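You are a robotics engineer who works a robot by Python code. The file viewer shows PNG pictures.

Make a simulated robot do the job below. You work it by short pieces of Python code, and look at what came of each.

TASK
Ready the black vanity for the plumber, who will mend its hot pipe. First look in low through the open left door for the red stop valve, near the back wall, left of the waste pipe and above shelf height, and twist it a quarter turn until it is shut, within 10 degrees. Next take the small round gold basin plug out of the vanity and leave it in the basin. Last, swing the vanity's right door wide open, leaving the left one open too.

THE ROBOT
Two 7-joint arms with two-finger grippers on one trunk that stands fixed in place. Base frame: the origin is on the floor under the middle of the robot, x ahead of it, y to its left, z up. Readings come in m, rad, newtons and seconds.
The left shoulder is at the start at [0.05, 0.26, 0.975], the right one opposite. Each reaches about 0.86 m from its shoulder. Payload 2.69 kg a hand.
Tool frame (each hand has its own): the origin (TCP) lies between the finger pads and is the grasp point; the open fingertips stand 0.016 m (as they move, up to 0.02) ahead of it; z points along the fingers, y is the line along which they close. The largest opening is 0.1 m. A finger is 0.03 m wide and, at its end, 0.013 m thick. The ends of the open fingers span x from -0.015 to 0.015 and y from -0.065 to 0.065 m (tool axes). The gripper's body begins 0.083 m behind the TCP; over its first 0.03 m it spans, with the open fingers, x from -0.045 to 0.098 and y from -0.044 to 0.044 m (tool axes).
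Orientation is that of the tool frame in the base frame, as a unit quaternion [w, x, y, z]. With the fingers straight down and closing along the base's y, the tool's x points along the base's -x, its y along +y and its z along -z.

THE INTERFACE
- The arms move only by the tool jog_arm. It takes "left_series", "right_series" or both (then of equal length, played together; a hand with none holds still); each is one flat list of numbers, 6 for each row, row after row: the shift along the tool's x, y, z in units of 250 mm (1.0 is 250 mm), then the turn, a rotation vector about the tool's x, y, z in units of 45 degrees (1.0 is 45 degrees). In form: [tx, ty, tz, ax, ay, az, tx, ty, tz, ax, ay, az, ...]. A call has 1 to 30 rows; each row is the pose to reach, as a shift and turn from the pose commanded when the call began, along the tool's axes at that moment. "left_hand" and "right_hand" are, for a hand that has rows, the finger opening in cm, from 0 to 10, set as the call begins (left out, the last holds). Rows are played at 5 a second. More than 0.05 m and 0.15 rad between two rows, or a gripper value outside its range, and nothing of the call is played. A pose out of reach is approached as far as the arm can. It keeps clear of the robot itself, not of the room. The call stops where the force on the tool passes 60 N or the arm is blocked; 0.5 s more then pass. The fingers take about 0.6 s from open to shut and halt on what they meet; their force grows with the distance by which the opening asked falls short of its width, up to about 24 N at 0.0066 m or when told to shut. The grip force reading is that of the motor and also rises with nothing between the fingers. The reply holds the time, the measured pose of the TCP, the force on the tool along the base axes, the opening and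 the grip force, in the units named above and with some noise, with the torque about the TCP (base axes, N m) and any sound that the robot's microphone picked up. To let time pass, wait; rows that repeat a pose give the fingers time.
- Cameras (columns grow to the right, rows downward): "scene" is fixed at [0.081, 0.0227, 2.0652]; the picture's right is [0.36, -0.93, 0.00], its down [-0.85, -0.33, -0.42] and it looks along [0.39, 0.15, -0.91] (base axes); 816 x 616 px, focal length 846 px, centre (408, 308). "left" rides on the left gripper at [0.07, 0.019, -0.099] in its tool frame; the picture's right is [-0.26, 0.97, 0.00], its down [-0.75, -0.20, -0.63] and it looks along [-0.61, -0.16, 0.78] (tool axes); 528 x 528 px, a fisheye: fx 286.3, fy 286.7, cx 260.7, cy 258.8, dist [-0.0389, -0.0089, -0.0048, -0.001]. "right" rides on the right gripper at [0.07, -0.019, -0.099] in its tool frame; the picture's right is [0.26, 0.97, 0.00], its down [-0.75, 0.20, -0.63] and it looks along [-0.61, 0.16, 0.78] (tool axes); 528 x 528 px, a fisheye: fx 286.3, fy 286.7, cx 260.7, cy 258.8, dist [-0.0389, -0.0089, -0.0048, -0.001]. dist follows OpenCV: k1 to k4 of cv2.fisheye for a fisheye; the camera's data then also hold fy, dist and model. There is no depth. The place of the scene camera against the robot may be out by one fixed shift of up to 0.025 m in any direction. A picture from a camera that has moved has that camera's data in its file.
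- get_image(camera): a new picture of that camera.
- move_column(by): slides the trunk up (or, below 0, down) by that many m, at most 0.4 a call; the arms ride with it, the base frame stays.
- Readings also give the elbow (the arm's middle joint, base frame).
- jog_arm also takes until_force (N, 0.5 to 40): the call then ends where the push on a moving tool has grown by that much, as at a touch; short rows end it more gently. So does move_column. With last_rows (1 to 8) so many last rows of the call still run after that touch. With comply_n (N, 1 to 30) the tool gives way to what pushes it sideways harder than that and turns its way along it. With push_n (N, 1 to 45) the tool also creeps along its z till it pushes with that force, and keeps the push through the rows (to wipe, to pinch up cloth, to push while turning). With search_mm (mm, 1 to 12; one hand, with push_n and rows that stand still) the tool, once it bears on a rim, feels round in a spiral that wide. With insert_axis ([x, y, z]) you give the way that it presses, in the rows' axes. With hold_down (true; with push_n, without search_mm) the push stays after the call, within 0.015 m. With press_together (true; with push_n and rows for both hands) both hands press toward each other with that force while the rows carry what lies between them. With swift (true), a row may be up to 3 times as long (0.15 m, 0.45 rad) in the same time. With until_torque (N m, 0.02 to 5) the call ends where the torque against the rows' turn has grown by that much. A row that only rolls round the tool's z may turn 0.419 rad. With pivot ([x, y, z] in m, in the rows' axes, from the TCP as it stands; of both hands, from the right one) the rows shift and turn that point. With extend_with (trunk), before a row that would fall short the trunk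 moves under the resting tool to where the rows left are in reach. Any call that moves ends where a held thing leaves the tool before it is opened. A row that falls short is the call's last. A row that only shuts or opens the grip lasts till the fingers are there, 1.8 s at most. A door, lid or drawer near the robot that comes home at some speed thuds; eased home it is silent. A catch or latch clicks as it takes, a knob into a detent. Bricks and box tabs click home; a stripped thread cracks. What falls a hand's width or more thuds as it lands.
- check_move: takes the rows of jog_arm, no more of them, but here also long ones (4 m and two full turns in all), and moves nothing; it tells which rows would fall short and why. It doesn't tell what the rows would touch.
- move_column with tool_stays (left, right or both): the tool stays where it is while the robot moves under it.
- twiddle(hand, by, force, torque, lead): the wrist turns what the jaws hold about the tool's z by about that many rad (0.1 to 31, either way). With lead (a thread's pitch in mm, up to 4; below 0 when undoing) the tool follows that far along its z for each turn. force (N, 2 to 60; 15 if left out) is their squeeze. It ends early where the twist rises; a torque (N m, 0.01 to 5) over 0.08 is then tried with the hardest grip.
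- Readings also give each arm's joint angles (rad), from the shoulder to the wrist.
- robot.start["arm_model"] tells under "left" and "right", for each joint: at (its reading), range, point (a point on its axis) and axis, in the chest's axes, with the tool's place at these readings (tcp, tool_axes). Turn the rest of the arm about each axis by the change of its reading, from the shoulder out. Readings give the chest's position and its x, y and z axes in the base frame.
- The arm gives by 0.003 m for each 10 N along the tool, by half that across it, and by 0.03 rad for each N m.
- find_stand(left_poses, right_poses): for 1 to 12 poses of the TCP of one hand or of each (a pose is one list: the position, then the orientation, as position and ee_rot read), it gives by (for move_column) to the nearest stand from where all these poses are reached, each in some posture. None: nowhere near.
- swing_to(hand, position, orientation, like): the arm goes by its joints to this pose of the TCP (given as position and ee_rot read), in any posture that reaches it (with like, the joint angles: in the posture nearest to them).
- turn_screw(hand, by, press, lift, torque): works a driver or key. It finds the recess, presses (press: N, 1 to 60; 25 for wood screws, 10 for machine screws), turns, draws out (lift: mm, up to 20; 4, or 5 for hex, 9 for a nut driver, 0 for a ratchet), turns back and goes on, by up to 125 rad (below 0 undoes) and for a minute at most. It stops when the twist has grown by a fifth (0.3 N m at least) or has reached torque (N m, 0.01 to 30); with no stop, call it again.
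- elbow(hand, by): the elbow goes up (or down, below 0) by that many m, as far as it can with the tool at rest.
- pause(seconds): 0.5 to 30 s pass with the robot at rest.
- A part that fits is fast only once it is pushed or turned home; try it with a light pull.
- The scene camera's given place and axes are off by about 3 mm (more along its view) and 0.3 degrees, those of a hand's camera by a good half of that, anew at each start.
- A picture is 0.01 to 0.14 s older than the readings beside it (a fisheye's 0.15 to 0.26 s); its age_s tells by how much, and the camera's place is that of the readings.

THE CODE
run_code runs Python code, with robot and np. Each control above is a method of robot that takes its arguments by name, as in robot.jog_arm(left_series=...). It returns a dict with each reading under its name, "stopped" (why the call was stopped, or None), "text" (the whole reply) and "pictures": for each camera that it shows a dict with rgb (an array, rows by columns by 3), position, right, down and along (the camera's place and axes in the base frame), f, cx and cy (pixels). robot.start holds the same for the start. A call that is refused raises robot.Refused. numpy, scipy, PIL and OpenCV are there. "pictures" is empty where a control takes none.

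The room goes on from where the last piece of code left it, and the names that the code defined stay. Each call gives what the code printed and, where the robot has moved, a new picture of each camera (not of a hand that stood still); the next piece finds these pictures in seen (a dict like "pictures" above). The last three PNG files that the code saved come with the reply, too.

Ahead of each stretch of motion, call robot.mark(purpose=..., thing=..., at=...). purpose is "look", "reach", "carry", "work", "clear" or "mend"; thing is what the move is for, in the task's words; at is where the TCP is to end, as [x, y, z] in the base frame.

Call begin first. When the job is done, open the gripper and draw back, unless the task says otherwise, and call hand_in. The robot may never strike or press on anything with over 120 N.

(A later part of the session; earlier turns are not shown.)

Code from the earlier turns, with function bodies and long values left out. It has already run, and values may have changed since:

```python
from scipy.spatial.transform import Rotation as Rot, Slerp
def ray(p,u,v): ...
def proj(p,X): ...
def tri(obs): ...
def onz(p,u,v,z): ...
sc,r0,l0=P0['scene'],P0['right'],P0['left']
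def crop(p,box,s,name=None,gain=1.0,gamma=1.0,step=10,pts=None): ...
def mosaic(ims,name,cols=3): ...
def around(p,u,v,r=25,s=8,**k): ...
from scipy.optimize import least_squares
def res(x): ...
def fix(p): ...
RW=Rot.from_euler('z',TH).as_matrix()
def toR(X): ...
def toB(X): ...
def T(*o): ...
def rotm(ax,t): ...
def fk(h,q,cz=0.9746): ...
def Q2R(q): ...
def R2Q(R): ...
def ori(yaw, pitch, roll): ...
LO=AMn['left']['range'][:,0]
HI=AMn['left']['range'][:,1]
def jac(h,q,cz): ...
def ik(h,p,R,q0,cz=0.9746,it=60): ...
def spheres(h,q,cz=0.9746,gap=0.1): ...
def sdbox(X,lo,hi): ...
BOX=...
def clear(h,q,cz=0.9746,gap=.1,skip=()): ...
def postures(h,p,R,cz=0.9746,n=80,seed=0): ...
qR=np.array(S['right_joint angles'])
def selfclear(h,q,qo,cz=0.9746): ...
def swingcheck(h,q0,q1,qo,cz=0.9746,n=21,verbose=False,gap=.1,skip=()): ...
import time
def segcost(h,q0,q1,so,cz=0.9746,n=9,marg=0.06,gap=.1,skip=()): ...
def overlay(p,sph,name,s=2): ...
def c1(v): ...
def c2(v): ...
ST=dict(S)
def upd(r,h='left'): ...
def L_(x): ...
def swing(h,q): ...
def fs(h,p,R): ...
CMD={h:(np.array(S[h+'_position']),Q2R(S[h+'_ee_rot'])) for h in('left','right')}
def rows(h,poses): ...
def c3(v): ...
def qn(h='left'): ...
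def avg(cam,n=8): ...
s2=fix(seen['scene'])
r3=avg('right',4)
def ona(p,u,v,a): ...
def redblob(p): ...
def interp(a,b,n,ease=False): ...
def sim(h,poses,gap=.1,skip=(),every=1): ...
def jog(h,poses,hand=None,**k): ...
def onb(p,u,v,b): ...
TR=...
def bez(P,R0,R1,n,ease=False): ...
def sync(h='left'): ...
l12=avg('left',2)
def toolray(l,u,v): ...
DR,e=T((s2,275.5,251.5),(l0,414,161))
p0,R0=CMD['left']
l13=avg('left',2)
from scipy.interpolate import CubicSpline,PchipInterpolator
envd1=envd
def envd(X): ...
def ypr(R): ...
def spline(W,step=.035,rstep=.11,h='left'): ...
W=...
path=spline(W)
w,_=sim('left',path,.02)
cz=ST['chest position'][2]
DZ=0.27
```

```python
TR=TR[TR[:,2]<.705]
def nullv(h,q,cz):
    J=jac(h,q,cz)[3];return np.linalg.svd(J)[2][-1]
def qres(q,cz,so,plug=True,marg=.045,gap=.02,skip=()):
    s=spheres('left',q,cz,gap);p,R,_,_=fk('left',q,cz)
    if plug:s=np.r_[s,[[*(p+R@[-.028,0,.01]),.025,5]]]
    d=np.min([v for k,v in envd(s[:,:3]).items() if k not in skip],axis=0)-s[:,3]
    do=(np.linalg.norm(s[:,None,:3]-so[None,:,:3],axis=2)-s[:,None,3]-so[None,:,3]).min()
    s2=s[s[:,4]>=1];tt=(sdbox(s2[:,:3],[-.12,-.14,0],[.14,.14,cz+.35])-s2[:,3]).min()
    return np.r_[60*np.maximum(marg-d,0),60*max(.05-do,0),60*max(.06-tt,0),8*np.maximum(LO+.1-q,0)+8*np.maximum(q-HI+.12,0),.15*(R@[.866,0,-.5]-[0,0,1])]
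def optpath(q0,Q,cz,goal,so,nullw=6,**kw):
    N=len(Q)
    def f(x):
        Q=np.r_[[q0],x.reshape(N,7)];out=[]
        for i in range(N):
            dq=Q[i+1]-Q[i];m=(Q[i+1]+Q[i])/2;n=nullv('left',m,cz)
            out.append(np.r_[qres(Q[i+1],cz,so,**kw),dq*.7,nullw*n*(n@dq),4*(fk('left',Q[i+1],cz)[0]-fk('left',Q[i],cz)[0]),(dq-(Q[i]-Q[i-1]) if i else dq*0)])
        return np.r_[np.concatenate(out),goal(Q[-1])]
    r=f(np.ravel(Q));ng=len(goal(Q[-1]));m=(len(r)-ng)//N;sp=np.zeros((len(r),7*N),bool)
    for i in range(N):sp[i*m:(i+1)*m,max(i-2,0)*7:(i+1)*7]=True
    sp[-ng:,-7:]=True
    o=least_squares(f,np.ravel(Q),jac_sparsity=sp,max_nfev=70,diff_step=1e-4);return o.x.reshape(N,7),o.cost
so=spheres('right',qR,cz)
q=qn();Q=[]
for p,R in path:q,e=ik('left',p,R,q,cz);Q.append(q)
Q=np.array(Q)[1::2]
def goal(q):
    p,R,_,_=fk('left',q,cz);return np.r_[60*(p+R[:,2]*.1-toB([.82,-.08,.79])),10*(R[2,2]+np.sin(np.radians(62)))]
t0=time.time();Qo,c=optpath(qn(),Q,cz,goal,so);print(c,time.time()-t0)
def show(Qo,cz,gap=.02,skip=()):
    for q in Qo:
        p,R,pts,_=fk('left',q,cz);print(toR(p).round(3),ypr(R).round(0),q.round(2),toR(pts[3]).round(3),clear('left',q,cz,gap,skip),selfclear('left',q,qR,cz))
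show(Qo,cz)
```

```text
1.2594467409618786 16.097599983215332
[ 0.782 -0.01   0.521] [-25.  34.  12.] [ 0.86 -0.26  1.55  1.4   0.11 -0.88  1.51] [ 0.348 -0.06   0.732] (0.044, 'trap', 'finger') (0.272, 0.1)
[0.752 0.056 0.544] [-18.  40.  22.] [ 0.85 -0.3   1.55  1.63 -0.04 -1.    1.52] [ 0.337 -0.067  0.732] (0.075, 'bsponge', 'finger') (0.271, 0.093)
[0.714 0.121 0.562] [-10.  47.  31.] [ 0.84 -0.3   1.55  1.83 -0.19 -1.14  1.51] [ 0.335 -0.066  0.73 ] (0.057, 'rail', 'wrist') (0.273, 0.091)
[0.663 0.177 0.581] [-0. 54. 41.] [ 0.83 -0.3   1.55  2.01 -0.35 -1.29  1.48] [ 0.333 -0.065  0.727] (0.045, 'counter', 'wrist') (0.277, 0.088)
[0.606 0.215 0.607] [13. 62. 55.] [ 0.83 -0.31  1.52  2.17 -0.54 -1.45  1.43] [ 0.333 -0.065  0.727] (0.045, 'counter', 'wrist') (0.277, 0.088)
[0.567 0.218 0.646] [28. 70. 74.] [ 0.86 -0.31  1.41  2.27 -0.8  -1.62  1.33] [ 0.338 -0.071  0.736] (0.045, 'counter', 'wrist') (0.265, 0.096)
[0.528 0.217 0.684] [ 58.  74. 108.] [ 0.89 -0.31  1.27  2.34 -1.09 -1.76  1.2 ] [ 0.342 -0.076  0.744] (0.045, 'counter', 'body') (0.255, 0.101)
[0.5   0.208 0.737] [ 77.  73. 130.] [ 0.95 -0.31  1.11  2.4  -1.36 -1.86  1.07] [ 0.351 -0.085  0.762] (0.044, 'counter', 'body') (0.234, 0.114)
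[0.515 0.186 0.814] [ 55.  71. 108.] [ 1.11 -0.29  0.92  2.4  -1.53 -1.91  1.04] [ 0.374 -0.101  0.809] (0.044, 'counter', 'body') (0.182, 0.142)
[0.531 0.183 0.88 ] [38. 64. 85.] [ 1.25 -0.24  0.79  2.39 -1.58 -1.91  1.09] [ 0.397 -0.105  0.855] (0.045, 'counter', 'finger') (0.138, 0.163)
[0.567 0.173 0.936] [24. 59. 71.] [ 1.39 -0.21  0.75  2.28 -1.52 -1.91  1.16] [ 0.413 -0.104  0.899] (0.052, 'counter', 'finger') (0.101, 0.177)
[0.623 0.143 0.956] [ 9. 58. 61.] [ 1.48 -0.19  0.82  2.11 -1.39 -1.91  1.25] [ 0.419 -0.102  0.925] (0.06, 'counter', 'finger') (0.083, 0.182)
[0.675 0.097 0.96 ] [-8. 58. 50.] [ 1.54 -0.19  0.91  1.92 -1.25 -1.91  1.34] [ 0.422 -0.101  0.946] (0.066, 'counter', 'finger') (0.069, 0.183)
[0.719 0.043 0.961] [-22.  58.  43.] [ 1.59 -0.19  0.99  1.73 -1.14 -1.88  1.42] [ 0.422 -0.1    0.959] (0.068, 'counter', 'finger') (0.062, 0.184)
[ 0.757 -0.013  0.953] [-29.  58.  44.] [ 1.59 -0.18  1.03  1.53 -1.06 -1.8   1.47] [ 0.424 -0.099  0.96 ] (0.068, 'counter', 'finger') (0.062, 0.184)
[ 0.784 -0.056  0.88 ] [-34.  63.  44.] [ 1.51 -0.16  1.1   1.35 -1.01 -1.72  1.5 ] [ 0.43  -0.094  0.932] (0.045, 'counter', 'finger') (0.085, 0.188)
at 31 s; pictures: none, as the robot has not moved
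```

```python
def qres(q,cz,so,plug=True,marg=.047,gap=.02,skip=(),tw=.45):
    s=spheres('left',q,cz,gap);p,R,_,_=fk('left',q,cz)
    if plug:s=np.r_[s,[[*(p+R@[-.028,0,.01]),.025,5]]]
    d=np.min([v for k,v in envd(s[:,:3]).items() if k not in skip],axis=0)-s[:,3]
    do=(np.linalg.norm(s[:,None,:3]-so[None,:,:3],axis=2)-s[:,None,3]-so[None,:,3]).min()
    s2=s[s[:,4]>=1];tt=(sdbox(s2[:,:3],[-.12,-.14,0],[.14,.14,cz+.35])-s2[:,3]).min()
    return np.r_[60*np.maximum(marg-d,0),60*max(.06-do,0),60*max(.06-tt,0),8*np.maximum(LO+.14-q,0)+8*np.maximum(q-HI+.12,0),tw*(R@[.866,0,-.5]-[0,0,1])]
def goal(q):
    p,R,_,_=fk('left',q,cz);return np.r_[60*(p+R[:,2]*.09-toB([.825,-.085,.80])),10*(R[2,2]+np.sin(np.radians(60))),10*R[2,1]]
Qo,c=optpath(qn(),Qo,cz,goal,so,nullw=8);print(c);show(Qo,cz)
def resample(Qo,cz,n):
    Q=np.r_[[qn()],Qo];f=CubicSpline(np.arange(len(Q)),Q);s=np.linspace(0,len(Q)-1,300);F=[fk('left',q,cz)[:2] for q in f(s)]
    P=np.array([x[0] for x in F]);Rs=Rot.from_matrix([x[1] for x in F])
    c=np.r_[0,np.cumsum(np.maximum(np.linalg.norm(np.diff(P,axis=0),axis=1)/.05,(Rs[:-1].inv()*Rs[1:]).magnitude()/.15))]
    w=np.ones(n);w[0]=w[-1]=.5;print('row load',c[-1]/w.sum());tt=np.cumsum(w)/w.sum()*c[-1]
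    return [fk('left',q,cz)[:2] for q in f(np.interp(tt,c,s))]
sync();path=resample(Qo,cz,30)
w,_=sim('left',path,.02,every=3);print(w)
print(robot.check_move(left_series=rows('left',path))['text'])
```

```text
1.7748071786728041
[0.81  0.025 0.553] [-19.  28.   3.] [ 0.92 -0.22  1.62  1.41  0.19 -0.83  1.61] [ 0.367 -0.06   0.744] (0.046, 'trap', 'finger') (0.258, 0.117)
[0.785 0.074 0.569] [-12.  31.   2.] [ 0.96 -0.26  1.67  1.59  0.09 -0.89  1.71] [ 0.363 -0.071  0.755] (0.075, 'basin', 'body') (0.244, 0.118)
[0.757 0.118 0.579] [-8. 35.  0.] [ 1.   -0.26  1.72  1.74 -0.02 -0.97  1.79] [ 0.366 -0.077  0.764] (0.062, 'rail', 'wrist') (0.233, 0.123)
[0.722 0.155 0.587] [-4. 41. -0.] [ 1.03 -0.26  1.75  1.88 -0.15 -1.08  1.86] [ 0.37  -0.081  0.773] (0.055, 'rail', 'wrist') (0.223, 0.128)
[0.676 0.185 0.594] [-1. 49.  0.] [ 1.06 -0.26  1.77  2.01 -0.3  -1.21  1.89] [ 0.373 -0.084  0.78 ] (0.047, 'counter', 'wrist') (0.215, 0.132)
[0.623 0.205 0.601] [ 2. 59.  3.] [ 1.08 -0.26  1.76  2.14 -0.5  -1.35  1.9 ] [ 0.376 -0.086  0.786] (0.046, 'rail', 'body') (0.208, 0.136)
[0.568 0.212 0.615] [ 6. 72.  9.] [ 1.1  -0.26  1.7   2.22 -0.78 -1.51  1.89] [ 0.379 -0.089  0.794] (0.046, 'rail', 'body') (0.199, 0.14)
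[0.514 0.214 0.648] [40. 85. 42.] [ 1.14 -0.26  1.6   2.3  -1.11 -1.66  1.85] [ 0.384 -0.093  0.806] (0.046, 'counter', 'body') (0.187, 0.146)
[0.542 0.233 0.813] [13. 69.  6.] [ 1.41 -0.13  1.23  2.41 -1.35 -1.79  1.82] [ 0.437 -0.083  0.897] (0.046, 'counter', 'body') (0.118, 0.191)
[0.553 0.234 0.913] [ 6. 56. -2.] [ 1.6  -0.08  1.    2.4  -1.42 -1.86  1.81] [ 0.449 -0.076  0.964] (0.047, 'counter', 'finger') (0.084, 0.199)
[0.595 0.209 0.965] [-2. 48. -1.] [ 1.68 -0.11  0.96  2.29 -1.32 -1.87  1.81] [ 0.44  -0.081  0.991] (0.078, 'counter', 'finger') (0.067, 0.192)
[0.648 0.168 0.979] [-13.  46.  -0.] [ 1.71 -0.13  1.03  2.13 -1.19 -1.87  1.82] [ 0.435 -0.084  0.997] (0.093, 'rail', 'finger') (0.06, 0.189)
[0.701 0.119 0.98 ] [-24.  45.  -0.] [ 1.72 -0.13  1.11  1.94 -1.07 -1.85  1.84] [ 0.435 -0.084  0.999] (0.093, 'counter', 'finger') (0.06, 0.188)
[0.746 0.057 0.974] [-35.  46.   0.] [ 1.71 -0.13  1.17  1.73 -0.99 -1.81  1.87] [ 0.434 -0.084  0.997] (0.087, 'counter', 'finger') (0.06, 0.189)
[ 0.78  -0.007  0.956] [-43.  49.   2.] [ 1.69 -0.12  1.21  1.5  -0.96 -1.77  1.9 ] [ 0.437 -0.083  0.99 ] (0.081, 'faucet', 'finger') (0.064, 0.191)
[ 0.798 -0.05   0.879] [-52.  60.   0.] [ 1.6  -0.09  1.25  1.27 -0.98 -1.73  1.93] [ 0.449 -0.076  0.958] (0.054, 'faucet', 'finger') (0.087, 0.199)
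row load 0.8999043235569212
0 [ 0.8026 -0.0556  0.5015] [ 0.87 -0.2   1.58  1.16  0.26 -0.79  1.51] 0.0 elb [ 0.366 -0.047  0.731] (0.026, 'trap', 'finger') (0.276, 0.112)
3 [0.7957 0.0578 0.5651] [ 0.94 -0.25  1.65  1.53  0.13 -0.86  1.67] 0.0 elb [ 0.364 -0.067  0.75 ] (0.069, 'basin', 'body') (0.25, 0.117)
6 [0.7142 0.1614 0.5889] [ 1.03 -0.26  1.75  1.9  -0.17 -1.1   1.87] 0.0 elb [ 0.369 -0.081  0.772] (0.055, 'counter', 'wrist') (0.224, 0.128)
9 [0.6024 0.209  0.6082] [ 1.08 -0.26  1.73  2.18 -0.61 -1.43  1.91] 0.0 elb [ 0.376 -0.087  0.787] (0.042, 'rail', 'body') (0.207, 0.136)
12 [0.5138 0.2133 0.6362] [ 1.11 -0.27  1.61  2.28 -1.07 -1.66  1.86] 0.0 elb [ 0.378 -0.091  0.797] (0.047, 'ldoor', 'body') (0.197, 0.14)
15 [0.5378 0.227  0.768 ] [ 1.31 -0.16  1.32  2.38 -1.29 -1.78  1.83] 0.0 elb [ 0.425 -0.086  0.864] (-0.001, 'counter', 'body') (0.141, 0.18)
18 [0.5491 0.2353 0.9017] [ 1.57 -0.07  1.01  2.41 -1.41 -1.87  1.81] 0.0 elb [ 0.452 -0.073  0.952] (0.043, 'counter', 'finger') (0.093, 0.201)
21 [0.6332 0.1799 0.978 ] [ 1.69 -0.11  0.99  2.18 -1.21 -1.89  1.83] 0.0 elb [ 0.438 -0.082  0.991] (0.091, 'counter', 'finger') (0.065, 0.191)
24 [0.7281 0.085  0.9769] [ 1.7  -0.12  1.13  1.82 -1.01 -1.84  1.86] 0.0 elb [ 0.437 -0.083  0.994] (0.09, 'counter', 'finger') (0.063, 0.19)
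27 [ 0.7879 -0.0259  0.9398] [ 1.66 -0.11  1.2   1.42 -0.94 -1.76  1.92] 0.0 elb [ 0.441 -0.081  0.98 ] (0.065, 'faucet', 'finger') (0.071, 0.194)
29 [ 0.7978 -0.0501  0.8786] [ 1.59 -0.08  1.23  1.27 -0.97 -1.74  1.94] 0.0 elb [ 0.45  -0.075  0.954] (0.054, 'faucet', 'finger') (0.09, 0.2)
(-0.011, 'counter', 'body')
every row is in reach
at 31 s; pictures: scene
```

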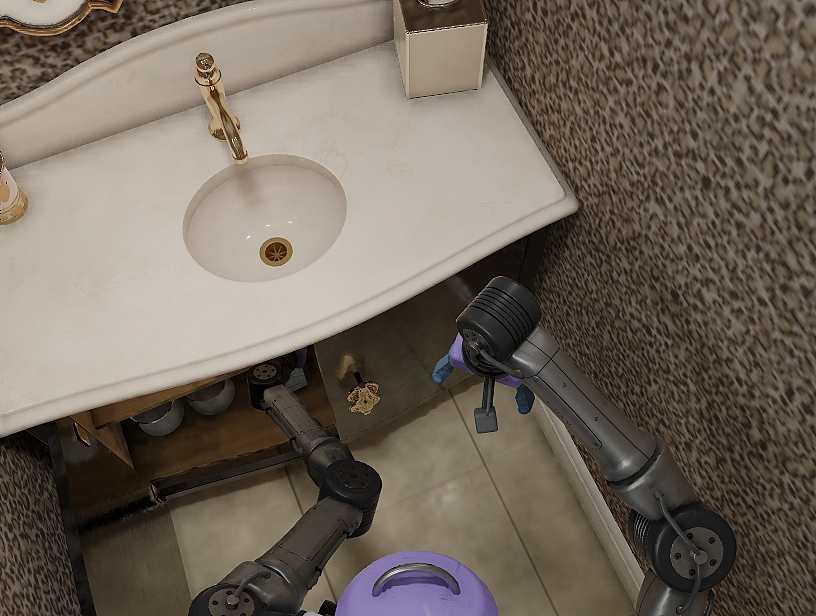

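```python
def optpath(q0,Q,cz,goal,so,nullw=6,sub=3,nfev=60,**kw):
    N=len(Q)
    def f(x):
        Q=np.r_[[q0],x.reshape(N,7)];out=[]
        for i in range(N):
            dq=Q[i+1]-Q[i];m=(Q[i+1]+Q[i])/2;n=nullv('left',m,cz)
            out.append(np.r_[np.concatenate([qres(Q[i]+dq*(k+1)/sub,cz,so,**kw) for k in range(sub)]),dq*.7,nullw*n*(n@dq),6*(fk('left',Q[i+1],cz)[0]-fk('left',Q[i],cz)[0]),2*(dq-(Q[i]-Q[i-1]) if i else dq*0)])
        return np.r_[np.concatenate(out),goal(Q[-1])]
    r=f(np.ravel(Q));ng=len(goal(Q[-1]));m=(len(r)-ng)//N;sp=np.zeros((len(r),7*N),bool)
    for i in range(N):sp[i*m:(i+1)*m,max(i-2,0)*7:(i+1)*7]=True
    sp[-ng:,-7:]=True
    o=least_squares(f,np.ravel(Q),jac_sparsity=sp,max_nfev=nfev,diff_step=1e-4);return o.x.reshape(N,7),o.cost
Qi=Qo.copy();Qi[:,6]=[1.55,1.55,1.5,1.45,1.35,1.2,1.1,1.0,1.0,1.1,1.25,1.4,1.55,1.7,1.8,1.9]
t0=time.time();Qo,c=optpath(qn(),Qi,cz,goal,so,nullw=8,tw=.15,nfev=45);print(c,time.time()-t0);show(Qo,cz)
path=resample(Qo,cz,30)
w,_=sim('left',path,.02,every=2);print(w)
print(robot.check_move(left_series=rows('left',path))['text'])
```

```text
3.9777536976995753 38.15700817108154
[0.743 0.05  0.568] [-29.  34.  14.] [ 0.81 -0.27  1.53  1.69  0.14 -1.22  1.49] [ 0.338 -0.055  0.72 ] (0.073, 'rail', 'wrist') (0.286, 0.088)
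[0.683 0.133 0.596] [-23.  44.  23.] [ 0.76 -0.27  1.51  1.98 -0.02 -1.45  1.49] [ 0.331 -0.046  0.708] (0.051, 'counter', 'wrist') (0.302, 0.078)
[0.631 0.181 0.614] [-12.  54.  33.] [ 0.72 -0.27  1.47  2.15 -0.21 -1.59  1.47] [ 0.326 -0.04   0.701] (0.049, 'counter', 'wrist') (0.311, 0.071)
[0.594 0.204 0.639] [ 2. 62. 49.] [ 0.71 -0.26  1.37  2.26 -0.45 -1.7   1.43] [ 0.324 -0.038  0.699] (0.051, 'counter', 'body') (0.313, 0.069)
[0.558 0.214 0.664] [24. 69. 74.] [ 0.69 -0.27  1.24  2.34 -0.7  -1.8   1.37] [ 0.321 -0.037  0.696] (0.048, 'counter', 'body') (0.315, 0.065)
[0.529 0.213 0.696] [ 52.  69. 106.] [ 0.67 -0.28  1.07  2.39 -0.97 -1.87  1.28] [ 0.314 -0.039  0.695] (0.048, 'counter', 'body') (0.316, 0.06)
[0.518 0.212 0.739] [ 69.  61. 128.] [ 0.65 -0.28  0.87  2.4  -1.24 -1.88  1.17] [ 0.313 -0.039  0.694] (0.047, 'counter', 'body') (0.297, 0.059)
[0.512 0.206 0.785] [ 74.  51. 136.] [ 0.65 -0.26  0.69  2.4  -1.47 -1.87  1.11] [ 0.316 -0.04   0.696] (0.048, 'counter', 'body') (0.254, 0.062)
[0.516 0.183 0.839] [ 68.  47. 127.] [ 0.74 -0.26  0.53  2.4  -1.6  -1.87  1.13] [ 0.33  -0.056  0.717] (0.047, 'counter', 'body') (0.212, 0.082)
[0.53  0.158 0.893] [ 54.  45. 107.] [ 0.88 -0.26  0.42  2.39 -1.62 -1.87  1.23] [ 0.353 -0.076  0.752] (0.05, 'counter', 'finger') (0.186, 0.111)
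[0.565 0.124 0.939] [40. 43. 90.] [ 1.03 -0.26  0.39  2.3  -1.52 -1.87  1.37] [ 0.37  -0.094  0.792] (0.05, 'counter', 'finger') (0.154, 0.135)
[0.617 0.081 0.961] [27. 44. 78.] [ 1.15 -0.26  0.46  2.14 -1.36 -1.86  1.52] [ 0.381 -0.105  0.827] (0.063, 'counter', 'finger') (0.129, 0.149)
[0.676 0.035 0.968] [12. 48. 66.] [ 1.26 -0.25  0.58  1.94 -1.18 -1.84  1.67] [ 0.393 -0.11   0.86 ] (0.071, 'rail', 'finger') (0.113, 0.162)
[ 0.733 -0.012  0.965] [-5. 51. 51.] [ 1.37 -0.22  0.72  1.7  -1.02 -1.8   1.81] [ 0.409 -0.106  0.893] (0.073, 'counter', 'finger') (0.104, 0.175)
[ 0.776 -0.049  0.941] [-25.  55.  31.] [ 1.46 -0.15  0.88  1.46 -0.88 -1.78  1.93] [ 0.43  -0.093  0.919] (0.07, 'faucet', 'finger') (0.094, 0.188)
[ 0.798 -0.052  0.879] [-50.  61.   0.] [ 1.49 -0.04  1.06  1.26 -0.81 -1.82  2.04] [ 0.458 -0.067  0.924] (0.054, 'faucet', 'finger') (0.116, 0.205)
row load 0.8945704718396645
0 [ 0.7917 -0.0553  0.5019] [ 0.85 -0.21  1.57  1.21  0.25 -0.85  1.49] 0.0 elb [ 0.36  -0.049  0.728] (0.029, 'trap', 'finger') (0.279, 0.106)
2 [0.7633 0.0147 0.5495] [ 0.82 -0.26  1.53  1.54  0.19 -1.1   1.5 ] 0.0 elb [ 0.343 -0.055  0.722] (0.063, 'trap', 'finger') (0.283, 0.092)
4 [0.7194 0.085  0.5827] [ 0.78 -0.27  1.51  1.82  0.09 -1.32  1.5 ] 0.0 elb [ 0.332 -0.05   0.713] (0.061, 'rail', 'wrist') (0.296, 0.081)
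6 [0.6641 0.1524 0.6017] [ 0.72 -0.26  1.48  2.04 -0.07 -1.51  1.51] 0.0 elb [ 0.326 -0.039  0.7  ] (0.049, 'counter', 'wrist') (0.312, 0.071)
8 [0.6084 0.1972 0.6283] [ 0.67 -0.26  1.38  2.22 -0.33 -1.67  1.49] 0.0 elb [ 0.319 -0.031  0.691] (0.05, 'counter', 'wrist') (0.319, 0.062)
10 [0.5626 0.2137 0.6606] [ 0.63 -0.25  1.21  2.33 -0.64 -1.83  1.43] 0.0 elb [ 0.316 -0.024  0.685] (0.048, 'counter', 'body') (0.325, 0.057)
12 [0.5254 0.213  0.7032] [ 0.59 -0.23  0.98  2.4  -0.97 -1.96  1.31] 0.0 elb [ 0.311 -0.017  0.678] (0.048, 'counter', 'body') (0.33, 0.05)
14 [0.515  0.2117 0.7562] [ 0.56 -0.18  0.73  2.4  -1.28 -2.    1.17] 0.0 elb [ 0.318 -0.006  0.674] (0.047, 'counter', 'body') (0.281, 0.056)
16 [0.5151 0.1844 0.8349] [ 0.67 -0.14  0.47  2.4  -1.55 -2.01  1.13] 0.0 elb [ 0.346 -0.02   0.696] (0.047, 'counter', 'body') (0.215, 0.086)
18 [0.5309 0.1563 0.8955] [ 0.84 -0.13  0.35  2.39 -1.57 -2.01  1.24] 0.0 elb [ 0.377 -0.045  0.737] (0.05, 'counter', 'finger') (0.189, 0.122)
20 [0.5766 0.114  0.9469] [ 1.02 -0.14  0.33  2.27 -1.43 -1.99  1.43] 0.0 elb [ 0.397 -0.07   0.786] (0.052, 'counter', 'finger') (0.166, 0.149)
22 [0.6447 0.0596 0.9654] [ 1.15 -0.17  0.44  2.05 -1.21 -1.95  1.63] 0.0 elb [ 0.405 -0.088  0.826] (0.068, 'rail', 'finger') (0.14, 0.163)
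24 [0.7144 0.0038 0.9673] [ 1.29 -0.17  0.6   1.78 -1.   -1.88  1.8 ] 0.0 elb [ 0.416 -0.094  0.867] (0.071, 'counter', 'finger') (0.126, 0.176)
26 [ 0.7714 -0.0452  0.9463] [ 1.41 -0.12  0.78  1.5  -0.83 -1.83  1.95] 0.0 elb [ 0.435 -0.087  0.903] (0.076, 'faucet', 'finger') (0.111, 0.19)
28 [ 0.796  -0.0557  0.8947] [ 1.45 -0.04  0.96  1.3  -0.75 -1.84  2.06] 0.0 elb [ 0.456 -0.067  0.913] (0.052, 'faucet', 'finger') (0.123, 0.204)
29 [ 0.7979 -0.0519  0.8794] [ 1.45 -0.02  1.    1.26 -0.74 -1.85  2.08] 0.0 elb [ 0.462 -0.061  0.912] (0.047, 'counter', 'fore') (0.129, 0.207)
(0.029, 'trap', 'finger')
left hand would fall short: row 15, 16, 17, 18, 19, 20, 21, 22, 23 (row 15: the arm would meet the robot's body; short by 0.016 m and 0.07 rad; another posture of the arm reaches the last pose; with extend_with the robot looks for a place from which the rows are in reach)
at 31 s; pictures: scene
```

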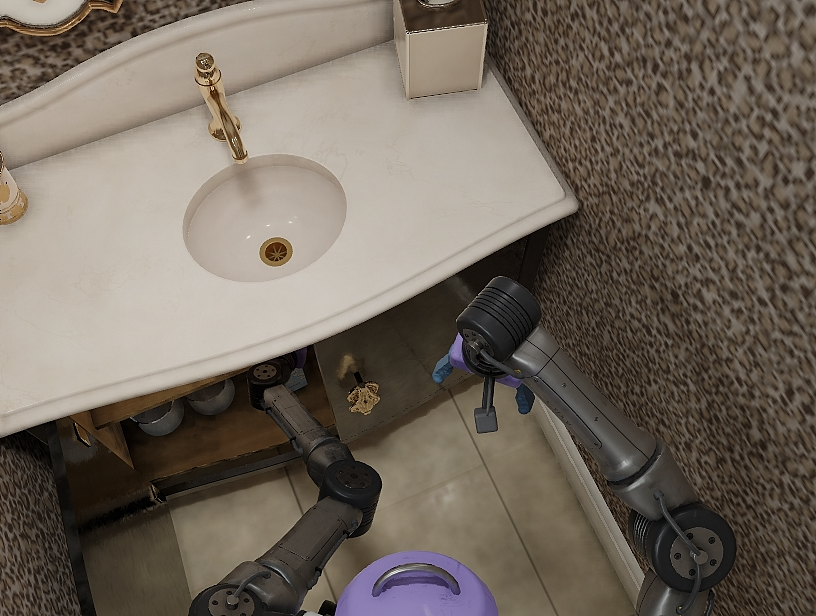

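```python
qres0=qres
def qres(q,cz,so,**k):
    return np.r_[qres0(q,cz,so,**k),8*max(-1.76-q[5],0),8*max(q[3]-2.36,0),6*max(.87-q[0],0)]
Qi=np.array([[.88,-.24,1.6,1.41,.19,-.95,1.5],[.92,-.26,1.67,1.62,.09,-1.05,1.5],[1,-.26,1.72,1.8,-.02,-1.15,1.5],[1.03,-.26,1.75,1.95,-.15,-1.25,1.45],[1.06,-.26,1.77,2.08,-.35,-1.35,1.35],[1.08,-.26,1.76,2.2,-.6,-1.45,1.25],[1.1,-.26,1.7,2.28,-.9,-1.55,1.1],[1.2,-.24,1.55,2.34,-1.2,-1.68,1.0],[1.41,-.15,1.3,2.36,-1.45,-1.75,1.0],[1.6,-.1,1.1,2.35,-1.55,-1.75,1.1],[1.68,-.11,1,2.27,-1.42,-1.75,1.25],[1.71,-.13,1.03,2.1,-1.25,-1.75,1.4],[1.72,-.13,1.11,1.9,-1.1,-1.75,1.55],[1.71,-.13,1.17,1.7,-1,-1.75,1.7],[1.69,-.12,1.21,1.5,-.96,-1.75,1.8],[1.6,-.09,1.25,1.27,-.98,-1.73,1.93]])
Qo,c=optpath(qn(),Qi,cz,goal,so,nullw=8,tw=.05,nfev=40);print(c);show(Qo,cz)
path=resample(Qo,cz,30)
w,_=sim('left',path,.02,every=3);print(w)
print(robot.check_move(left_series=rows('left',path))['text'])
def drift(Qo,cz,amt=.8,gap=.02,skip=()):
    for q0 in Qo:
        p,R=fk('left',q0,cz)[:2];out=[]
        for sg in(1,-1):
            q=q0.copy();n0=nullv('left',q,cz);n0=n0*np.sign(n0[2])*sg;wc=(9,)
            for k in range(8):
                n=nullv('left',q,cz);n*=np.sign(n@n0);n0=n
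                q2,e=ik('left',p,R,np.clip(q+n*amt/8,LO,HI),cz)
                if e<1e-3:q=q2
                wc=min(wc,clear('left',q,cz,gap,skip))
            out.append((wc,toR(fk('left',q,cz)[2][3]).round(2)))
        print(out)
drift(Qo,cz)
```

```text
4.045908565701623
[0.735 0.045 0.541] [-30.  39.  -9.] [ 0.92 -0.28  1.67  1.65  0.01 -1.19  1.78] [ 0.352 -0.07   0.745] (0.073, 'bsponge', 'finger') (0.255, 0.108)
[0.67 0.13 0.57] [-23.  51. -21.] [ 1.   -0.27  1.75  1.94 -0.26 -1.4   2.02] [ 0.366 -0.079  0.766] (0.057, 'counter', 'wrist') (0.231, 0.123)
[0.602 0.178 0.592] [-16.  64. -29.] [ 1.08 -0.26  1.76  2.14 -0.54 -1.52  2.19] [ 0.375 -0.086  0.785] (0.049, 'counter', 'wrist') (0.209, 0.135)
[0.547 0.201 0.62 ] [ -6.  77. -27.] [ 1.13 -0.26  1.7   2.25 -0.86 -1.61  2.28] [ 0.382 -0.091  0.801] (0.05, 'rail', 'body') (0.193, 0.143)
[0.497 0.215 0.652] [87. 87. 64.] [ 1.14 -0.26  1.59  2.31 -1.19 -1.69  2.27] [ 0.384 -0.093  0.808] (0.048, 'ldoor', 'body') (0.185, 0.147)
[0.452 0.224 0.688] [148.  75. 128.] [ 1.15 -0.26  1.49  2.34 -1.5  -1.75  2.18] [ 0.385 -0.095  0.811] (0.047, 'ldoor', 'body') (0.182, 0.148)
[0.422 0.231 0.734] [149.  65. 134.] [ 1.17 -0.27  1.37  2.36 -1.78 -1.77  2.02] [ 0.386 -0.098  0.819] (0.046, 'ldoor', 'finger') (0.173, 0.15)
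[0.413 0.233 0.785] [145.  61. 135.] [ 1.24 -0.26  1.24  2.37 -1.99 -1.76  1.88] [ 0.393 -0.103  0.842] (0.047, 'ldoor', 'finger') (0.15, 0.159)
[0.427 0.231 0.834] [134.  65. 128.] [ 1.35 -0.24  1.1   2.36 -2.08 -1.76  1.79] [ 0.404 -0.107  0.879] (0.051, 'counter', 'body') (0.116, 0.171)
[0.489 0.221 0.884] [110.  68. 113.] [ 1.45 -0.24  1.    2.2  -2.06 -1.76  1.75] [ 0.409 -0.109  0.914] (0.071, 'counter', 'body') (0.086, 0.176)
[0.565 0.201 0.932] [ 86.  67. 100.] [ 1.54 -0.21  0.95  1.98 -1.98 -1.76  1.75] [ 0.415 -0.106  0.944] (0.05, 'counter', 'finger') (0.066, 0.18)
[0.643 0.168 0.957] [67. 67. 94.] [ 1.61 -0.17  0.98  1.73 -1.85 -1.76  1.76] [ 0.425 -0.097  0.967] (0.063, 'counter', 'finger') (0.06, 0.185)
[0.713 0.117 0.96 ] [42. 70. 81.] [ 1.68 -0.14  1.06  1.51 -1.68 -1.75  1.77] [ 0.434 -0.086  0.989] (0.066, 'counter', 'finger') (0.06, 0.189)
[0.763 0.043 0.963] [ 1. 70. 52.] [ 1.76 -0.12  1.16  1.32 -1.49 -1.73  1.78] [ 0.435 -0.08   1.012] (0.073, 'counter', 'finger') (0.06, 0.187)
[ 0.789 -0.032  0.948] [-35.  66.  25.] [ 1.79 -0.11  1.28  1.2  -1.31 -1.69  1.79] [ 0.436 -0.076  1.019] (0.06, 'faucet', 'finger') (0.062, 0.187)
[ 0.804 -0.049  0.88 ] [-60.  62.   0.] [ 1.73 -0.04  1.44  1.15 -1.17 -1.67  1.79] [ 0.456 -0.062  0.999] (0.047, 'faucet', 'finger') (0.085, 0.202)
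row load 0.9828718062132901
0 [ 0.7869 -0.0527  0.4995] [ 0.86 -0.22  1.59  1.23  0.22 -0.87  1.55] 0.0 elb [ 0.359 -0.052  0.73 ] (0.036, 'trap', 'finger') (0.275, 0.107)
3 [0.7199 0.0685 0.5495] [ 0.92 -0.28  1.68  1.73 -0.05 -1.25  1.86] 0.0 elb [ 0.352 -0.071  0.746] (0.075, 'rail', 'wrist') (0.253, 0.108)
6 [0.6386 0.1557 0.5797] [ 1.01 -0.27  1.74  2.04 -0.37 -1.48  2.13] 0.0 elb [ 0.366 -0.08   0.768] (0.05, 'counter', 'wrist') (0.229, 0.124)
9 [0.5474 0.201  0.6193] [ 1.08 -0.27  1.67  2.25 -0.83 -1.64  2.3 ] 0.0 elb [ 0.376 -0.088  0.788] (0.05, 'rail', 'body') (0.206, 0.136)
12 [0.4604 0.2223 0.6799] [ 1.08 -0.26  1.46  2.33 -1.41 -1.81  2.21] 0.0 elb [ 0.379 -0.087  0.791] (0.047, 'ldoor', 'body') (0.203, 0.139)
15 [0.4136 0.2329 0.7949] [ 1.17 -0.23  1.16  2.37 -2.   -1.84  1.82] 0.0 elb [ 0.398 -0.092  0.824] (0.047, 'ldoor', 'finger') (0.171, 0.158)
18 [0.5089 0.2166 0.898 ] [ 1.41 -0.19  0.92  2.15 -2.01 -1.83  1.71] 0.0 elb [ 0.42  -0.099  0.903] (0.083, 'counter', 'finger') (0.101, 0.181)
21 [0.6354 0.1723 0.9562] [ 1.56 -0.14  0.92  1.76 -1.82 -1.82  1.74] 0.0 elb [ 0.433 -0.092  0.95 ] (0.062, 'counter', 'finger') (0.076, 0.19)
24 [0.7414 0.0816 0.9617] [ 1.68 -0.1   1.05  1.41 -1.53 -1.79  1.78] 0.0 elb [ 0.441 -0.079  0.99 ] (0.069, 'counter', 'finger') (0.068, 0.193)
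27 [ 0.7909 -0.0372  0.9449] [ 1.75 -0.1   1.24  1.19 -1.24 -1.72  1.8 ] 0.0 elb [ 0.441 -0.075  1.008] (0.057, 'faucet', 'finger') (0.067, 0.191)
29 [ 0.8039 -0.0492  0.8803] [ 1.7  -0.04  1.39  1.15 -1.12 -1.7   1.81] 0.0 elb [ 0.458 -0.062  0.989] (0.047, 'faucet', 'finger') (0.089, 0.204)
(0.036, 'trap', 'finger')
every row is in reach
[((0.062, 'counter', 'fore'), array([ 0.42, -0.08,  0.85])), ((0.073, 'bsponge', 'finger'), array([0.3 , 0.  , 0.66]))]
[((0.052, 'counter', 'fore'), array([ 0.44, -0.08,  0.88])), ((0.057, 'counter', 'wrist'), array([ 0.3 , -0.01,  0.67]))]
[((0.049, 'counter', 'wrist'), array([ 0.45, -0.08,  0.92])), ((0.049, 'counter', 'wrist'), array([ 0.31, -0.02,  0.68]))]
[((0.05, 'rail', 'body'), array([ 0.44, -0.08,  0.94])), ((0.05, 'rail', 'body'), array([ 0.32, -0.03,  0.69]))]
[((0.048, 'ldoor', 'body'), array([ 0.43, -0.09,  0.95])), ((0.048, 'ldoor', 'body'), array([ 0.35, -0.04,  0.72]))]
[((0.047, 'ldoor', 'body'), array([ 0.42, -0.11,  0.96])), ((0.047, 'ldoor', 'body'), array([ 0.37, -0.06,  0.74]))]
[((0.046, 'ldoor', 'finger'), array([ 0.4 , -0.12,  0.97])), ((0.046, 'ldoor', 'finger'), array([ 0.38, -0.06,  0.75]))]
[((0.047, 'ldoor', 'finger'), array([ 0.38, -0.12,  0.99])), ((0.047, 'ldoor', 'finger'), array([ 0.4 , -0.06,  0.77]))]
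[((0.051, 'counter', 'body'), array([ 0.37, -0.13,  1.02])), ((0.051, 'counter', 'body'), array([ 0.42, -0.06,  0.81]))]
[((0.071, 'counter', 'body'), array([ 0.36, -0.13,  1.04])), ((0.071, 'counter', 'body'), array([ 0.44, -0.07,  0.85]))]
[((0.05, 'counter', 'finger'), array([ 0.35, -0.12,  1.06])), ((0.05, 'counter', 'finger'), array([ 0.45, -0.07,  0.88]))]
[((0.063, 'counter', 'finger'), array([ 0.37, -0.1 ,  1.08])), ((0.063, 'counter', 'finger'), array([ 0.46, -0.06,  0.91]))]
[((0.066, 'counter', 'finger'), array([ 0.39, -0.08,  1.09])), ((0.066, 'counter', 'elbow'), array([ 0.47, -0.06,  0.93]))]
[((0.073, 'counter', 'finger'), array([ 0.4 , -0.07,  1.1 ])), ((0.068, 'counter', 'elbow'), array([ 0.47, -0.05,  0.94]))]
[((0.06, 'faucet', 'finger'), array([ 0.41, -0.06,  1.1 ])), ((0.06, 'faucet', 'finger'), array([ 0.47, -0.05,  0.94]))]
[((0.047, 'faucet', 'finger'), array([ 0.44, -0.04,  1.08])), ((0.047, 'counter', 'fore'), array([ 0.48, -0.04,  0.92]))]
at 31 s; pictures: scene
```

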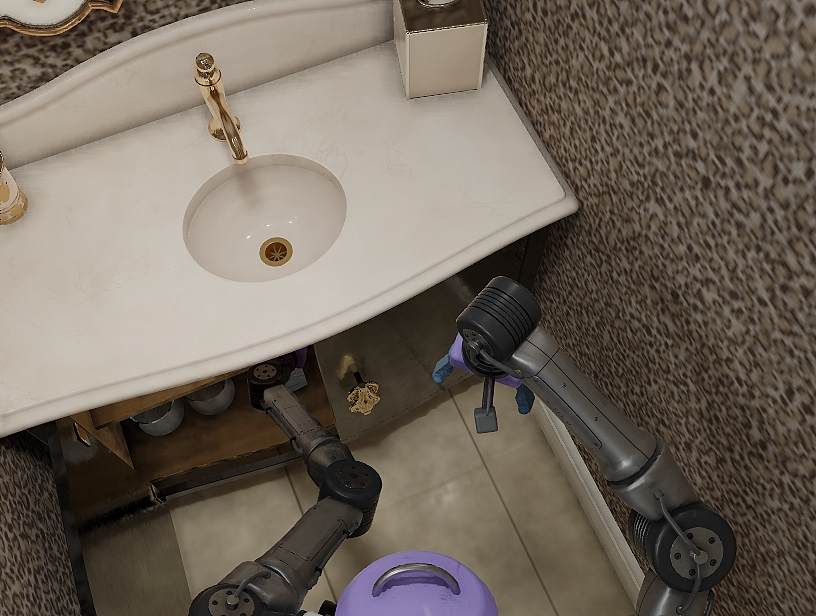

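```python
o,d=ray(s2,241,160);pts=np.array([o+d*(z-o[2])/d[2] for z in (.92,.94,.96,.98,1.0,1.02)]);print(toR(pts))
mosaic([crop(s2,(170,40,290,180),5,None,1,.8,step=20),crop(r3,(410,320,500,430),7,None,1,1,step=20,pts=pts),crop(l0,(448,220,528,330),7,None,1,.8,step=20,pts=pts)],'a.png',3)
```

```text
[[ 0.8988 -0.0699  0.92  ]
 [ 0.8842 -0.0692  0.94  ]
 [ 0.8697 -0.0684  0.96  ]
 [ 0.8551 -0.0677  0.98  ]
 [ 0.8405 -0.0669  1.    ]
 [ 0.826  -0.0662  1.02  ]]
at 31 s; pictures: a.png
```

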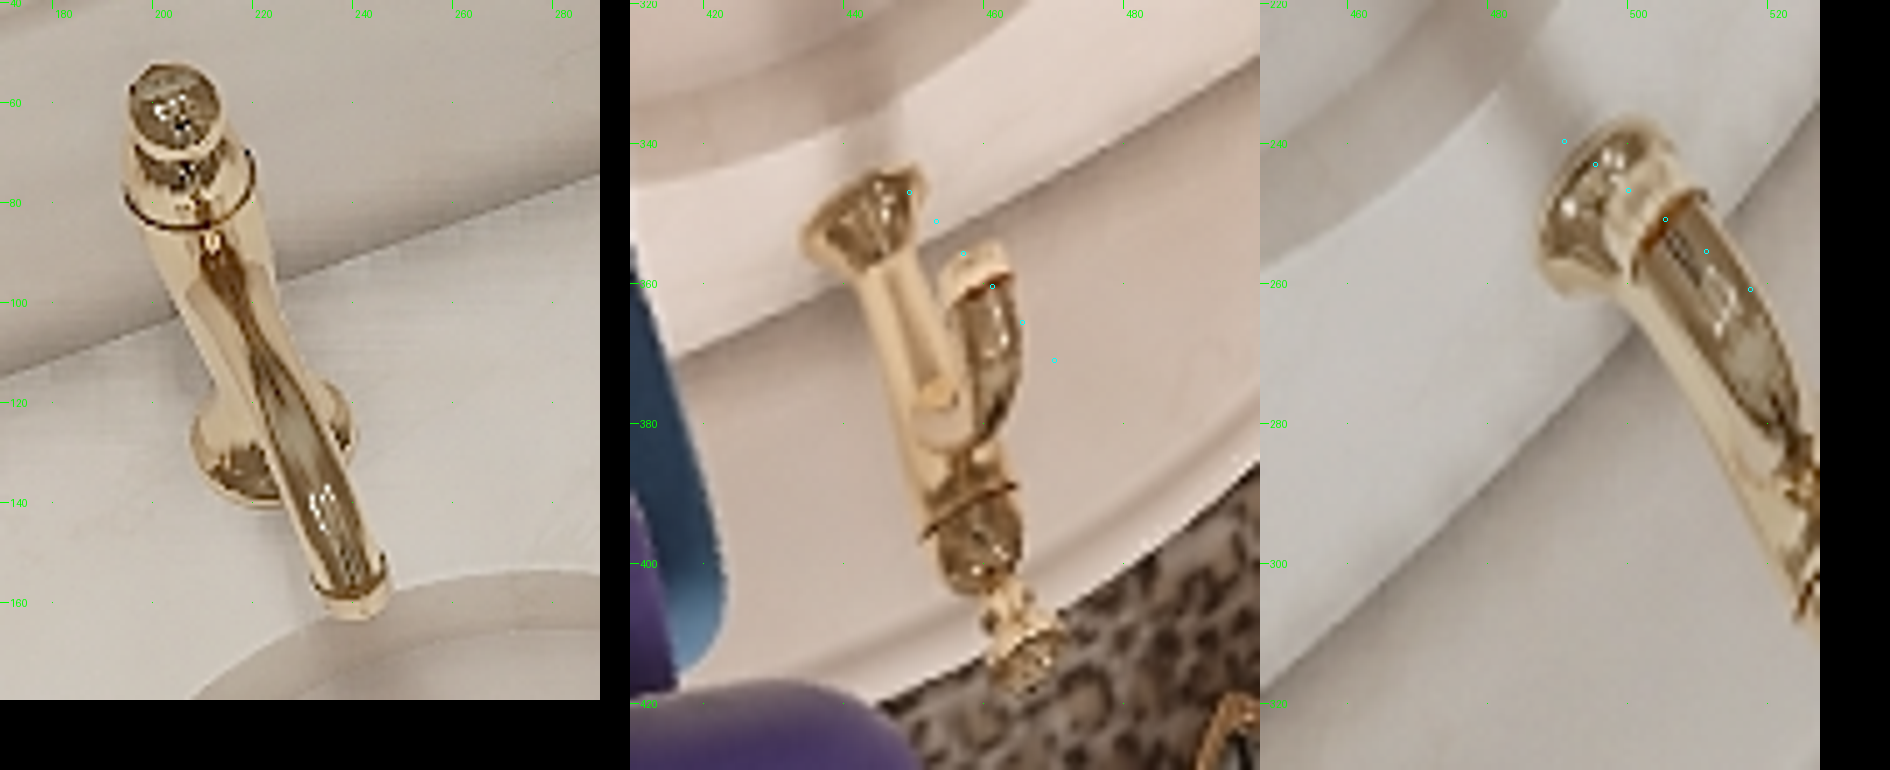

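```python
BOX['faucet']=([.856,-.087,.95],[1.03,-.053,1.1])
Rpl=ori(-70,60,0);ppl=toB([.815,-.092,.79])
def goal(q):
    p,R,_,_=fk('left',q,cz);return np.r_[60*(p+R[:,2]*.11-ppl),10*Rot.from_matrix(R@Rpl.T).as_rotvec()]
Qo,c=optpath(qn(),Qo,cz,goal,so,nullw=8,tw=.08,nfev=30);print(c);show(Qo,cz)
path=resample(Qo,cz,30)
w,_=sim('left',path,.02,every=3);print(w)
print(robot.check_move(left_series=rows('left',path))['text'])
drift(Qo[-4:],cz)
```

```text
4.005160365703561
[0.733 0.046 0.545] [-31.  38. -10.] [ 0.91 -0.27  1.66  1.66  0.03 -1.22  1.78] [ 0.352 -0.068  0.742] (0.077, 'bsponge', 'finger') (0.259, 0.106)
[0.666 0.121 0.575] [-28.  49. -25.] [ 0.99 -0.27  1.73  1.95 -0.22 -1.47  2.03] [ 0.364 -0.076  0.761] (0.057, 'counter', 'wrist') (0.236, 0.121)
[0.603 0.164 0.597] [-24.  62. -38.] [ 1.06 -0.26  1.75  2.14 -0.5  -1.6   2.23] [ 0.374 -0.085  0.782] (0.049, 'counter', 'wrist') (0.213, 0.134)
[0.55  0.19  0.623] [-18.  74. -45.] [ 1.12 -0.26  1.69  2.26 -0.81 -1.66  2.38] [ 0.381 -0.091  0.799] (0.048, 'rail', 'body') (0.194, 0.143)
[0.501 0.21  0.653] [28. 87. -7.] [ 1.14 -0.26  1.6   2.33 -1.14 -1.71  2.48] [ 0.384 -0.093  0.808] (0.048, 'counter', 'body') (0.185, 0.147)
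[0.459 0.219 0.687] [145.  78. 106.] [ 1.15 -0.27  1.49  2.35 -1.45 -1.76  2.5 ] [ 0.383 -0.096  0.812] (0.046, 'ldoor', 'body') (0.181, 0.147)
[0.434 0.23  0.732] [143.  68. 103.] [ 1.16 -0.28  1.35  2.36 -1.73 -1.77  2.47] [ 0.383 -0.099  0.818] (0.045, 'ldoor', 'body') (0.174, 0.149)
[0.43  0.236 0.787] [136.  64.  95.] [ 1.22 -0.25  1.2   2.37 -1.92 -1.76  2.43] [ 0.394 -0.101  0.837] (0.048, 'ldoor', 'finger') (0.155, 0.159)
[0.451 0.232 0.837] [122.  66.  85.] [ 1.32 -0.24  1.06  2.33 -2.01 -1.76  2.38] [ 0.404 -0.105  0.871] (0.058, 'ldoor', 'finger') (0.124, 0.169)
[0.505 0.221 0.891] [99. 67. 72.] [ 1.43 -0.23  0.96  2.19 -2.   -1.76  2.32] [ 0.411 -0.107  0.908] (0.077, 'counter', 'finger') (0.092, 0.177)
[0.572 0.202 0.942] [78. 66. 63.] [ 1.54 -0.2   0.92  1.98 -1.94 -1.76  2.26] [ 0.418 -0.104  0.945] (0.052, 'counter', 'finger') (0.068, 0.182)
[0.646 0.171 0.963] [61. 67. 63.] [ 1.63 -0.16  0.97  1.74 -1.82 -1.76  2.19] [ 0.428 -0.094  0.972] (0.069, 'counter', 'finger') (0.06, 0.186)
[0.715 0.115 0.962] [32. 71. 52.] [ 1.71 -0.13  1.08  1.52 -1.65 -1.76  2.09] [ 0.434 -0.084  0.997] (0.07, 'counter', 'finger') (0.06, 0.189)
[0.761 0.035 0.965] [-14.  70.  27.] [ 1.78 -0.12  1.19  1.33 -1.45 -1.75  1.97] [ 0.435 -0.077  1.02 ] (0.07, 'faucet', 'body') (0.061, 0.187)
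[ 0.785 -0.038  0.949] [-49.  64.  11.] [ 1.81 -0.09  1.32  1.19 -1.27 -1.74  1.81] [ 0.441 -0.07   1.025] (0.047, 'faucet', 'finger') (0.069, 0.19)
[ 0.798 -0.044  0.887] [-70.  60.   0.] [ 1.75  0.    1.45  1.12 -1.15 -1.75  1.63] [ 0.465 -0.051  1.003] (0.044, 'faucet', 'finger') (0.098, 0.208)
row load 1.0806926137356607
0 [ 0.7872 -0.0501  0.5004] [ 0.86 -0.22  1.59  1.23  0.23 -0.87  1.54] 0.0 elb [ 0.36  -0.051  0.73 ] (0.036, 'trap', 'finger') (0.276, 0.107)
3 [0.7086 0.078  0.5576] [ 0.92 -0.27  1.68  1.78 -0.05 -1.33  1.88] 0.0 elb [ 0.353 -0.07   0.746] (0.071, 'rail', 'wrist') (0.254, 0.109)
6 [0.6227 0.153  0.5896] [ 1.02 -0.27  1.74  2.09 -0.4  -1.57  2.19] 0.0 elb [ 0.368 -0.081  0.771] (0.049, 'counter', 'wrist') (0.225, 0.127)
9 [0.5392 0.1955 0.6298] [ 1.1  -0.26  1.65  2.28 -0.87 -1.7   2.43] 0.0 elb [ 0.379 -0.089  0.794] (0.05, 'rail', 'body') (0.2, 0.14)
12 [0.4536 0.2208 0.6926] [ 1.11 -0.27  1.44  2.35 -1.48 -1.8   2.5 ] 0.0 elb [ 0.379 -0.092  0.8  ] (0.046, 'ldoor', 'body') (0.192, 0.142)
15 [0.4505 0.232  0.837 ] [ 1.27 -0.21  1.03  2.33 -1.99 -1.8   2.36] 0.0 elb [ 0.408 -0.098  0.857] (0.057, 'ldoor', 'finger') (0.139, 0.17)
18 [0.5701 0.2027 0.9412] [ 1.51 -0.18  0.89  1.98 -1.92 -1.8   2.25] 0.0 elb [ 0.424 -0.099  0.934] (0.052, 'counter', 'finger') (0.079, 0.185)
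21 [0.6862 0.1435 0.9631] [ 1.64 -0.13  0.99  1.61 -1.7  -1.79  2.14] 0.0 elb [ 0.437 -0.086  0.978] (0.07, 'counter', 'finger') (0.067, 0.191)
24 [0.7529 0.0533 0.9645] [ 1.75 -0.11  1.13  1.37 -1.46 -1.78  2.  ] 0.0 elb [ 0.438 -0.078  1.009] (0.074, 'counter', 'finger') (0.064, 0.19)
27 [ 0.7857 -0.0411  0.9462] [ 1.79 -0.08  1.29  1.18 -1.22 -1.76  1.81] 0.0 elb [ 0.444 -0.069  1.019] (0.045, 'faucet', 'finger') (0.071, 0.193)
29 [ 0.7976 -0.044   0.8865] [ 1.73  0.    1.41  1.12 -1.12 -1.77  1.64] 0.0 elb [ 0.466 -0.051  0.997] (0.044, 'faucet', 'finger') (0.1, 0.209)
(0.036, 'trap', 'finger')
every row is in reach
[((0.07, 'counter', 'finger'), array([ 0.39, -0.08,  1.1 ])), ((0.07, 'counter', 'finger'), array([ 0.47, -0.06,  0.94]))]
[((0.07, 'faucet', 'body'), array([ 0.4 , -0.06,  1.11])), ((0.07, 'faucet', 'body'), array([ 0.47, -0.05,  0.95]))]
[((0.047, 'faucet', 'finger'), array([ 0.42, -0.05,  1.11])), ((0.047, 'faucet', 'finger'), array([ 0.48, -0.05,  0.95]))]
[((0.044, 'faucet', 'finger'), array([ 0.45, -0.02,  1.08])), ((0.044, 'faucet', 'finger'), array([ 0.49, -0.03,  0.92]))]
at 31 s; pictures: scene
```

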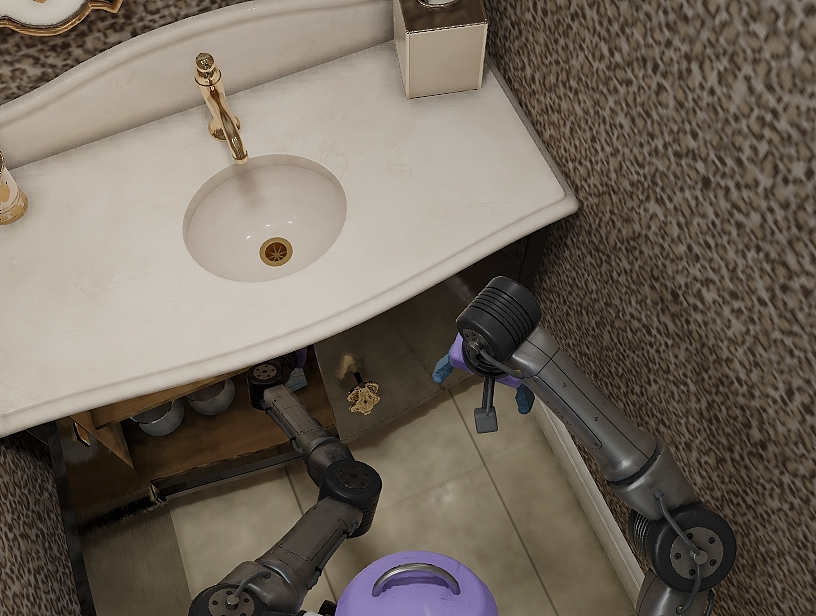

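```python
Qcarry=Qo.copy();path=resample(Qo,cz,40)
robot.mark(purpose='carry',thing='gold basin plug',at=L_(ppl))
r=jog('left',path[:14])
assert not r['stopped'] and ST['left_finger_gap']>.01
w,_=sim('left',path[14:],.02,every=0);t=robot.check_move(left_series=rows('left',path[14:]))['text'];print(w,t)
assert w[0]>.03 and t.startswith('every')
r=jog('left',path[14:])
l14=avg('left',2)
```

```text
row load 0.8035919435470297
stopped None | t 34.5 room p [0.5229 0.2007 0.6395] z [ 0.1445 -0.0178 -0.9893] x [0.839  0.5323 0.113 ] 
 q [ 1.126 -0.271  1.632  2.304 -0.984 -1.695  2.459] elbow [ 0.3805 -0.0945  0.8007] cz 0.9429 F [-0.2  0.6 -0.4] T [-0.01 -0.03 -0.01] gap 0.0133 23.8 (0.046, 'ldoor', 'finger')
{"left joints allow a turn about the tool's z of": [1.571, -0.873]}
(0.039, 'faucet', 'finger') every row is in reach
stopped None | t 40.1 room p [ 0.8001 -0.0444  0.8841] z [ 0.175  -0.464  -0.8684] x [ 0.303  -0.8138  0.4959] 
 q [ 1.765  0.003  1.482  1.114 -1.182 -1.724  1.627] elbow [ 0.4632 -0.0484  1.0073] cz 0.9426 F [-0.4  0.2  0.3] T [-0.01 -0.01  0.  ] gap 0.013 23.5 (0.039, 'counter', 'finger')
{"left joints allow a turn about the tool's z of": [4.887, -1.396]}
at 40 s; pictures: scene, left
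```

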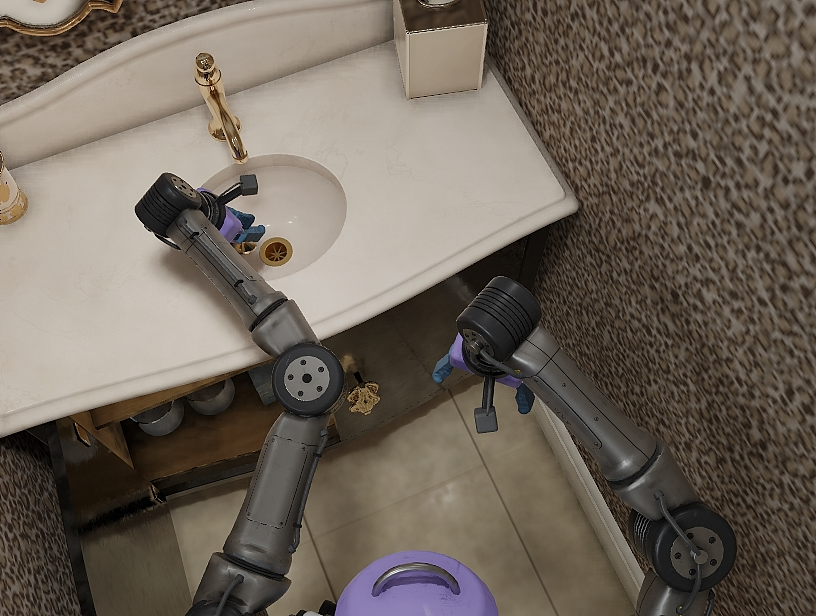

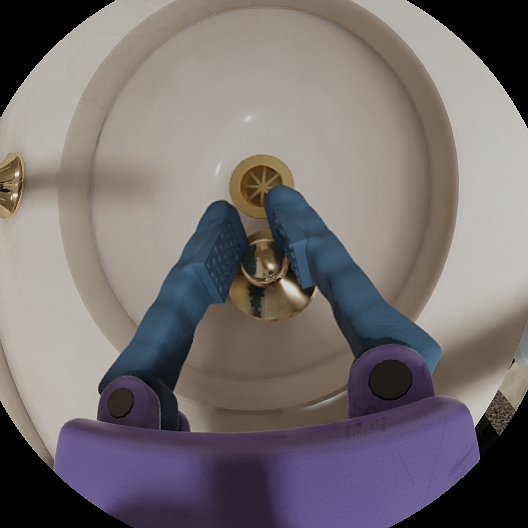

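```python
s3=fix(seen['scene'])
DR,e=T((s3,275.5,251.5),(l0,414,161),(l14,262,186.5));print(DR,e)
for uv in((260,411),(458,190),(59,190),(262,0)):print(toR(onz(l14,*uv,.868)))
sync()
for pitch in(50,54,58):
    Rp=ori(-70,pitch,0);pp=toB(DR+[.022*.342,-.022*.94,.04])
    print(pitch,sim('left',interp(CMD['left'],(pp,Rp),5),.03,every=0,skip=('trap',))[0]);q=sim('left',interp(CMD['left'],(pp,Rp),5),.03,every=0)[1]
    s=spheres('left',q,cz,.035);D=envd(s[:,:3]);print((D['counter']-s[:,3]).round(3),(D['faucet']-s[:,3]).min())
```

```text
[ 0.8232 -0.0757  0.7347] [0.0006, 0.0026, 0.002]
[0.7899 0.0592 0.868 ]
[ 0.7023 -0.0876  0.868 ]
[ 0.9433 -0.0602  0.868 ]
[ 0.8217 -0.1913  0.868 ]
50 (0.003, 'counter', 'finger')
[0.301 0.264 0.227 0.191 0.157 0.123 0.072 0.033 0.035 0.039 0.037 0.034 0.035 0.017 0.017 0.04  0.038 0.084 0.084 0.006 0.025 0.042 0.002 0.021
 0.036] 0.04135053320183326
54 (0.003, 'counter', 'finger')
[0.301 0.264 0.227 0.191 0.156 0.122 0.071 0.035 0.039 0.044 0.042 0.043 0.045 0.03  0.027 0.046 0.043 0.078 0.093 0.006 0.025 0.044 0.002 0.022
 0.038] 0.04033835134773681
58 (0.003, 'counter', 'finger')
[0.301 0.263 0.226 0.19  0.155 0.121 0.07  0.037 0.042 0.048 0.047 0.05  0.055 0.042 0.037 0.052 0.048 0.071 0.1   0.005 0.026 0.046 0.002 0.022
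 0.04 ] 0.03573102468683276
at 40 s; pictures: none, as the robot has not moved
```

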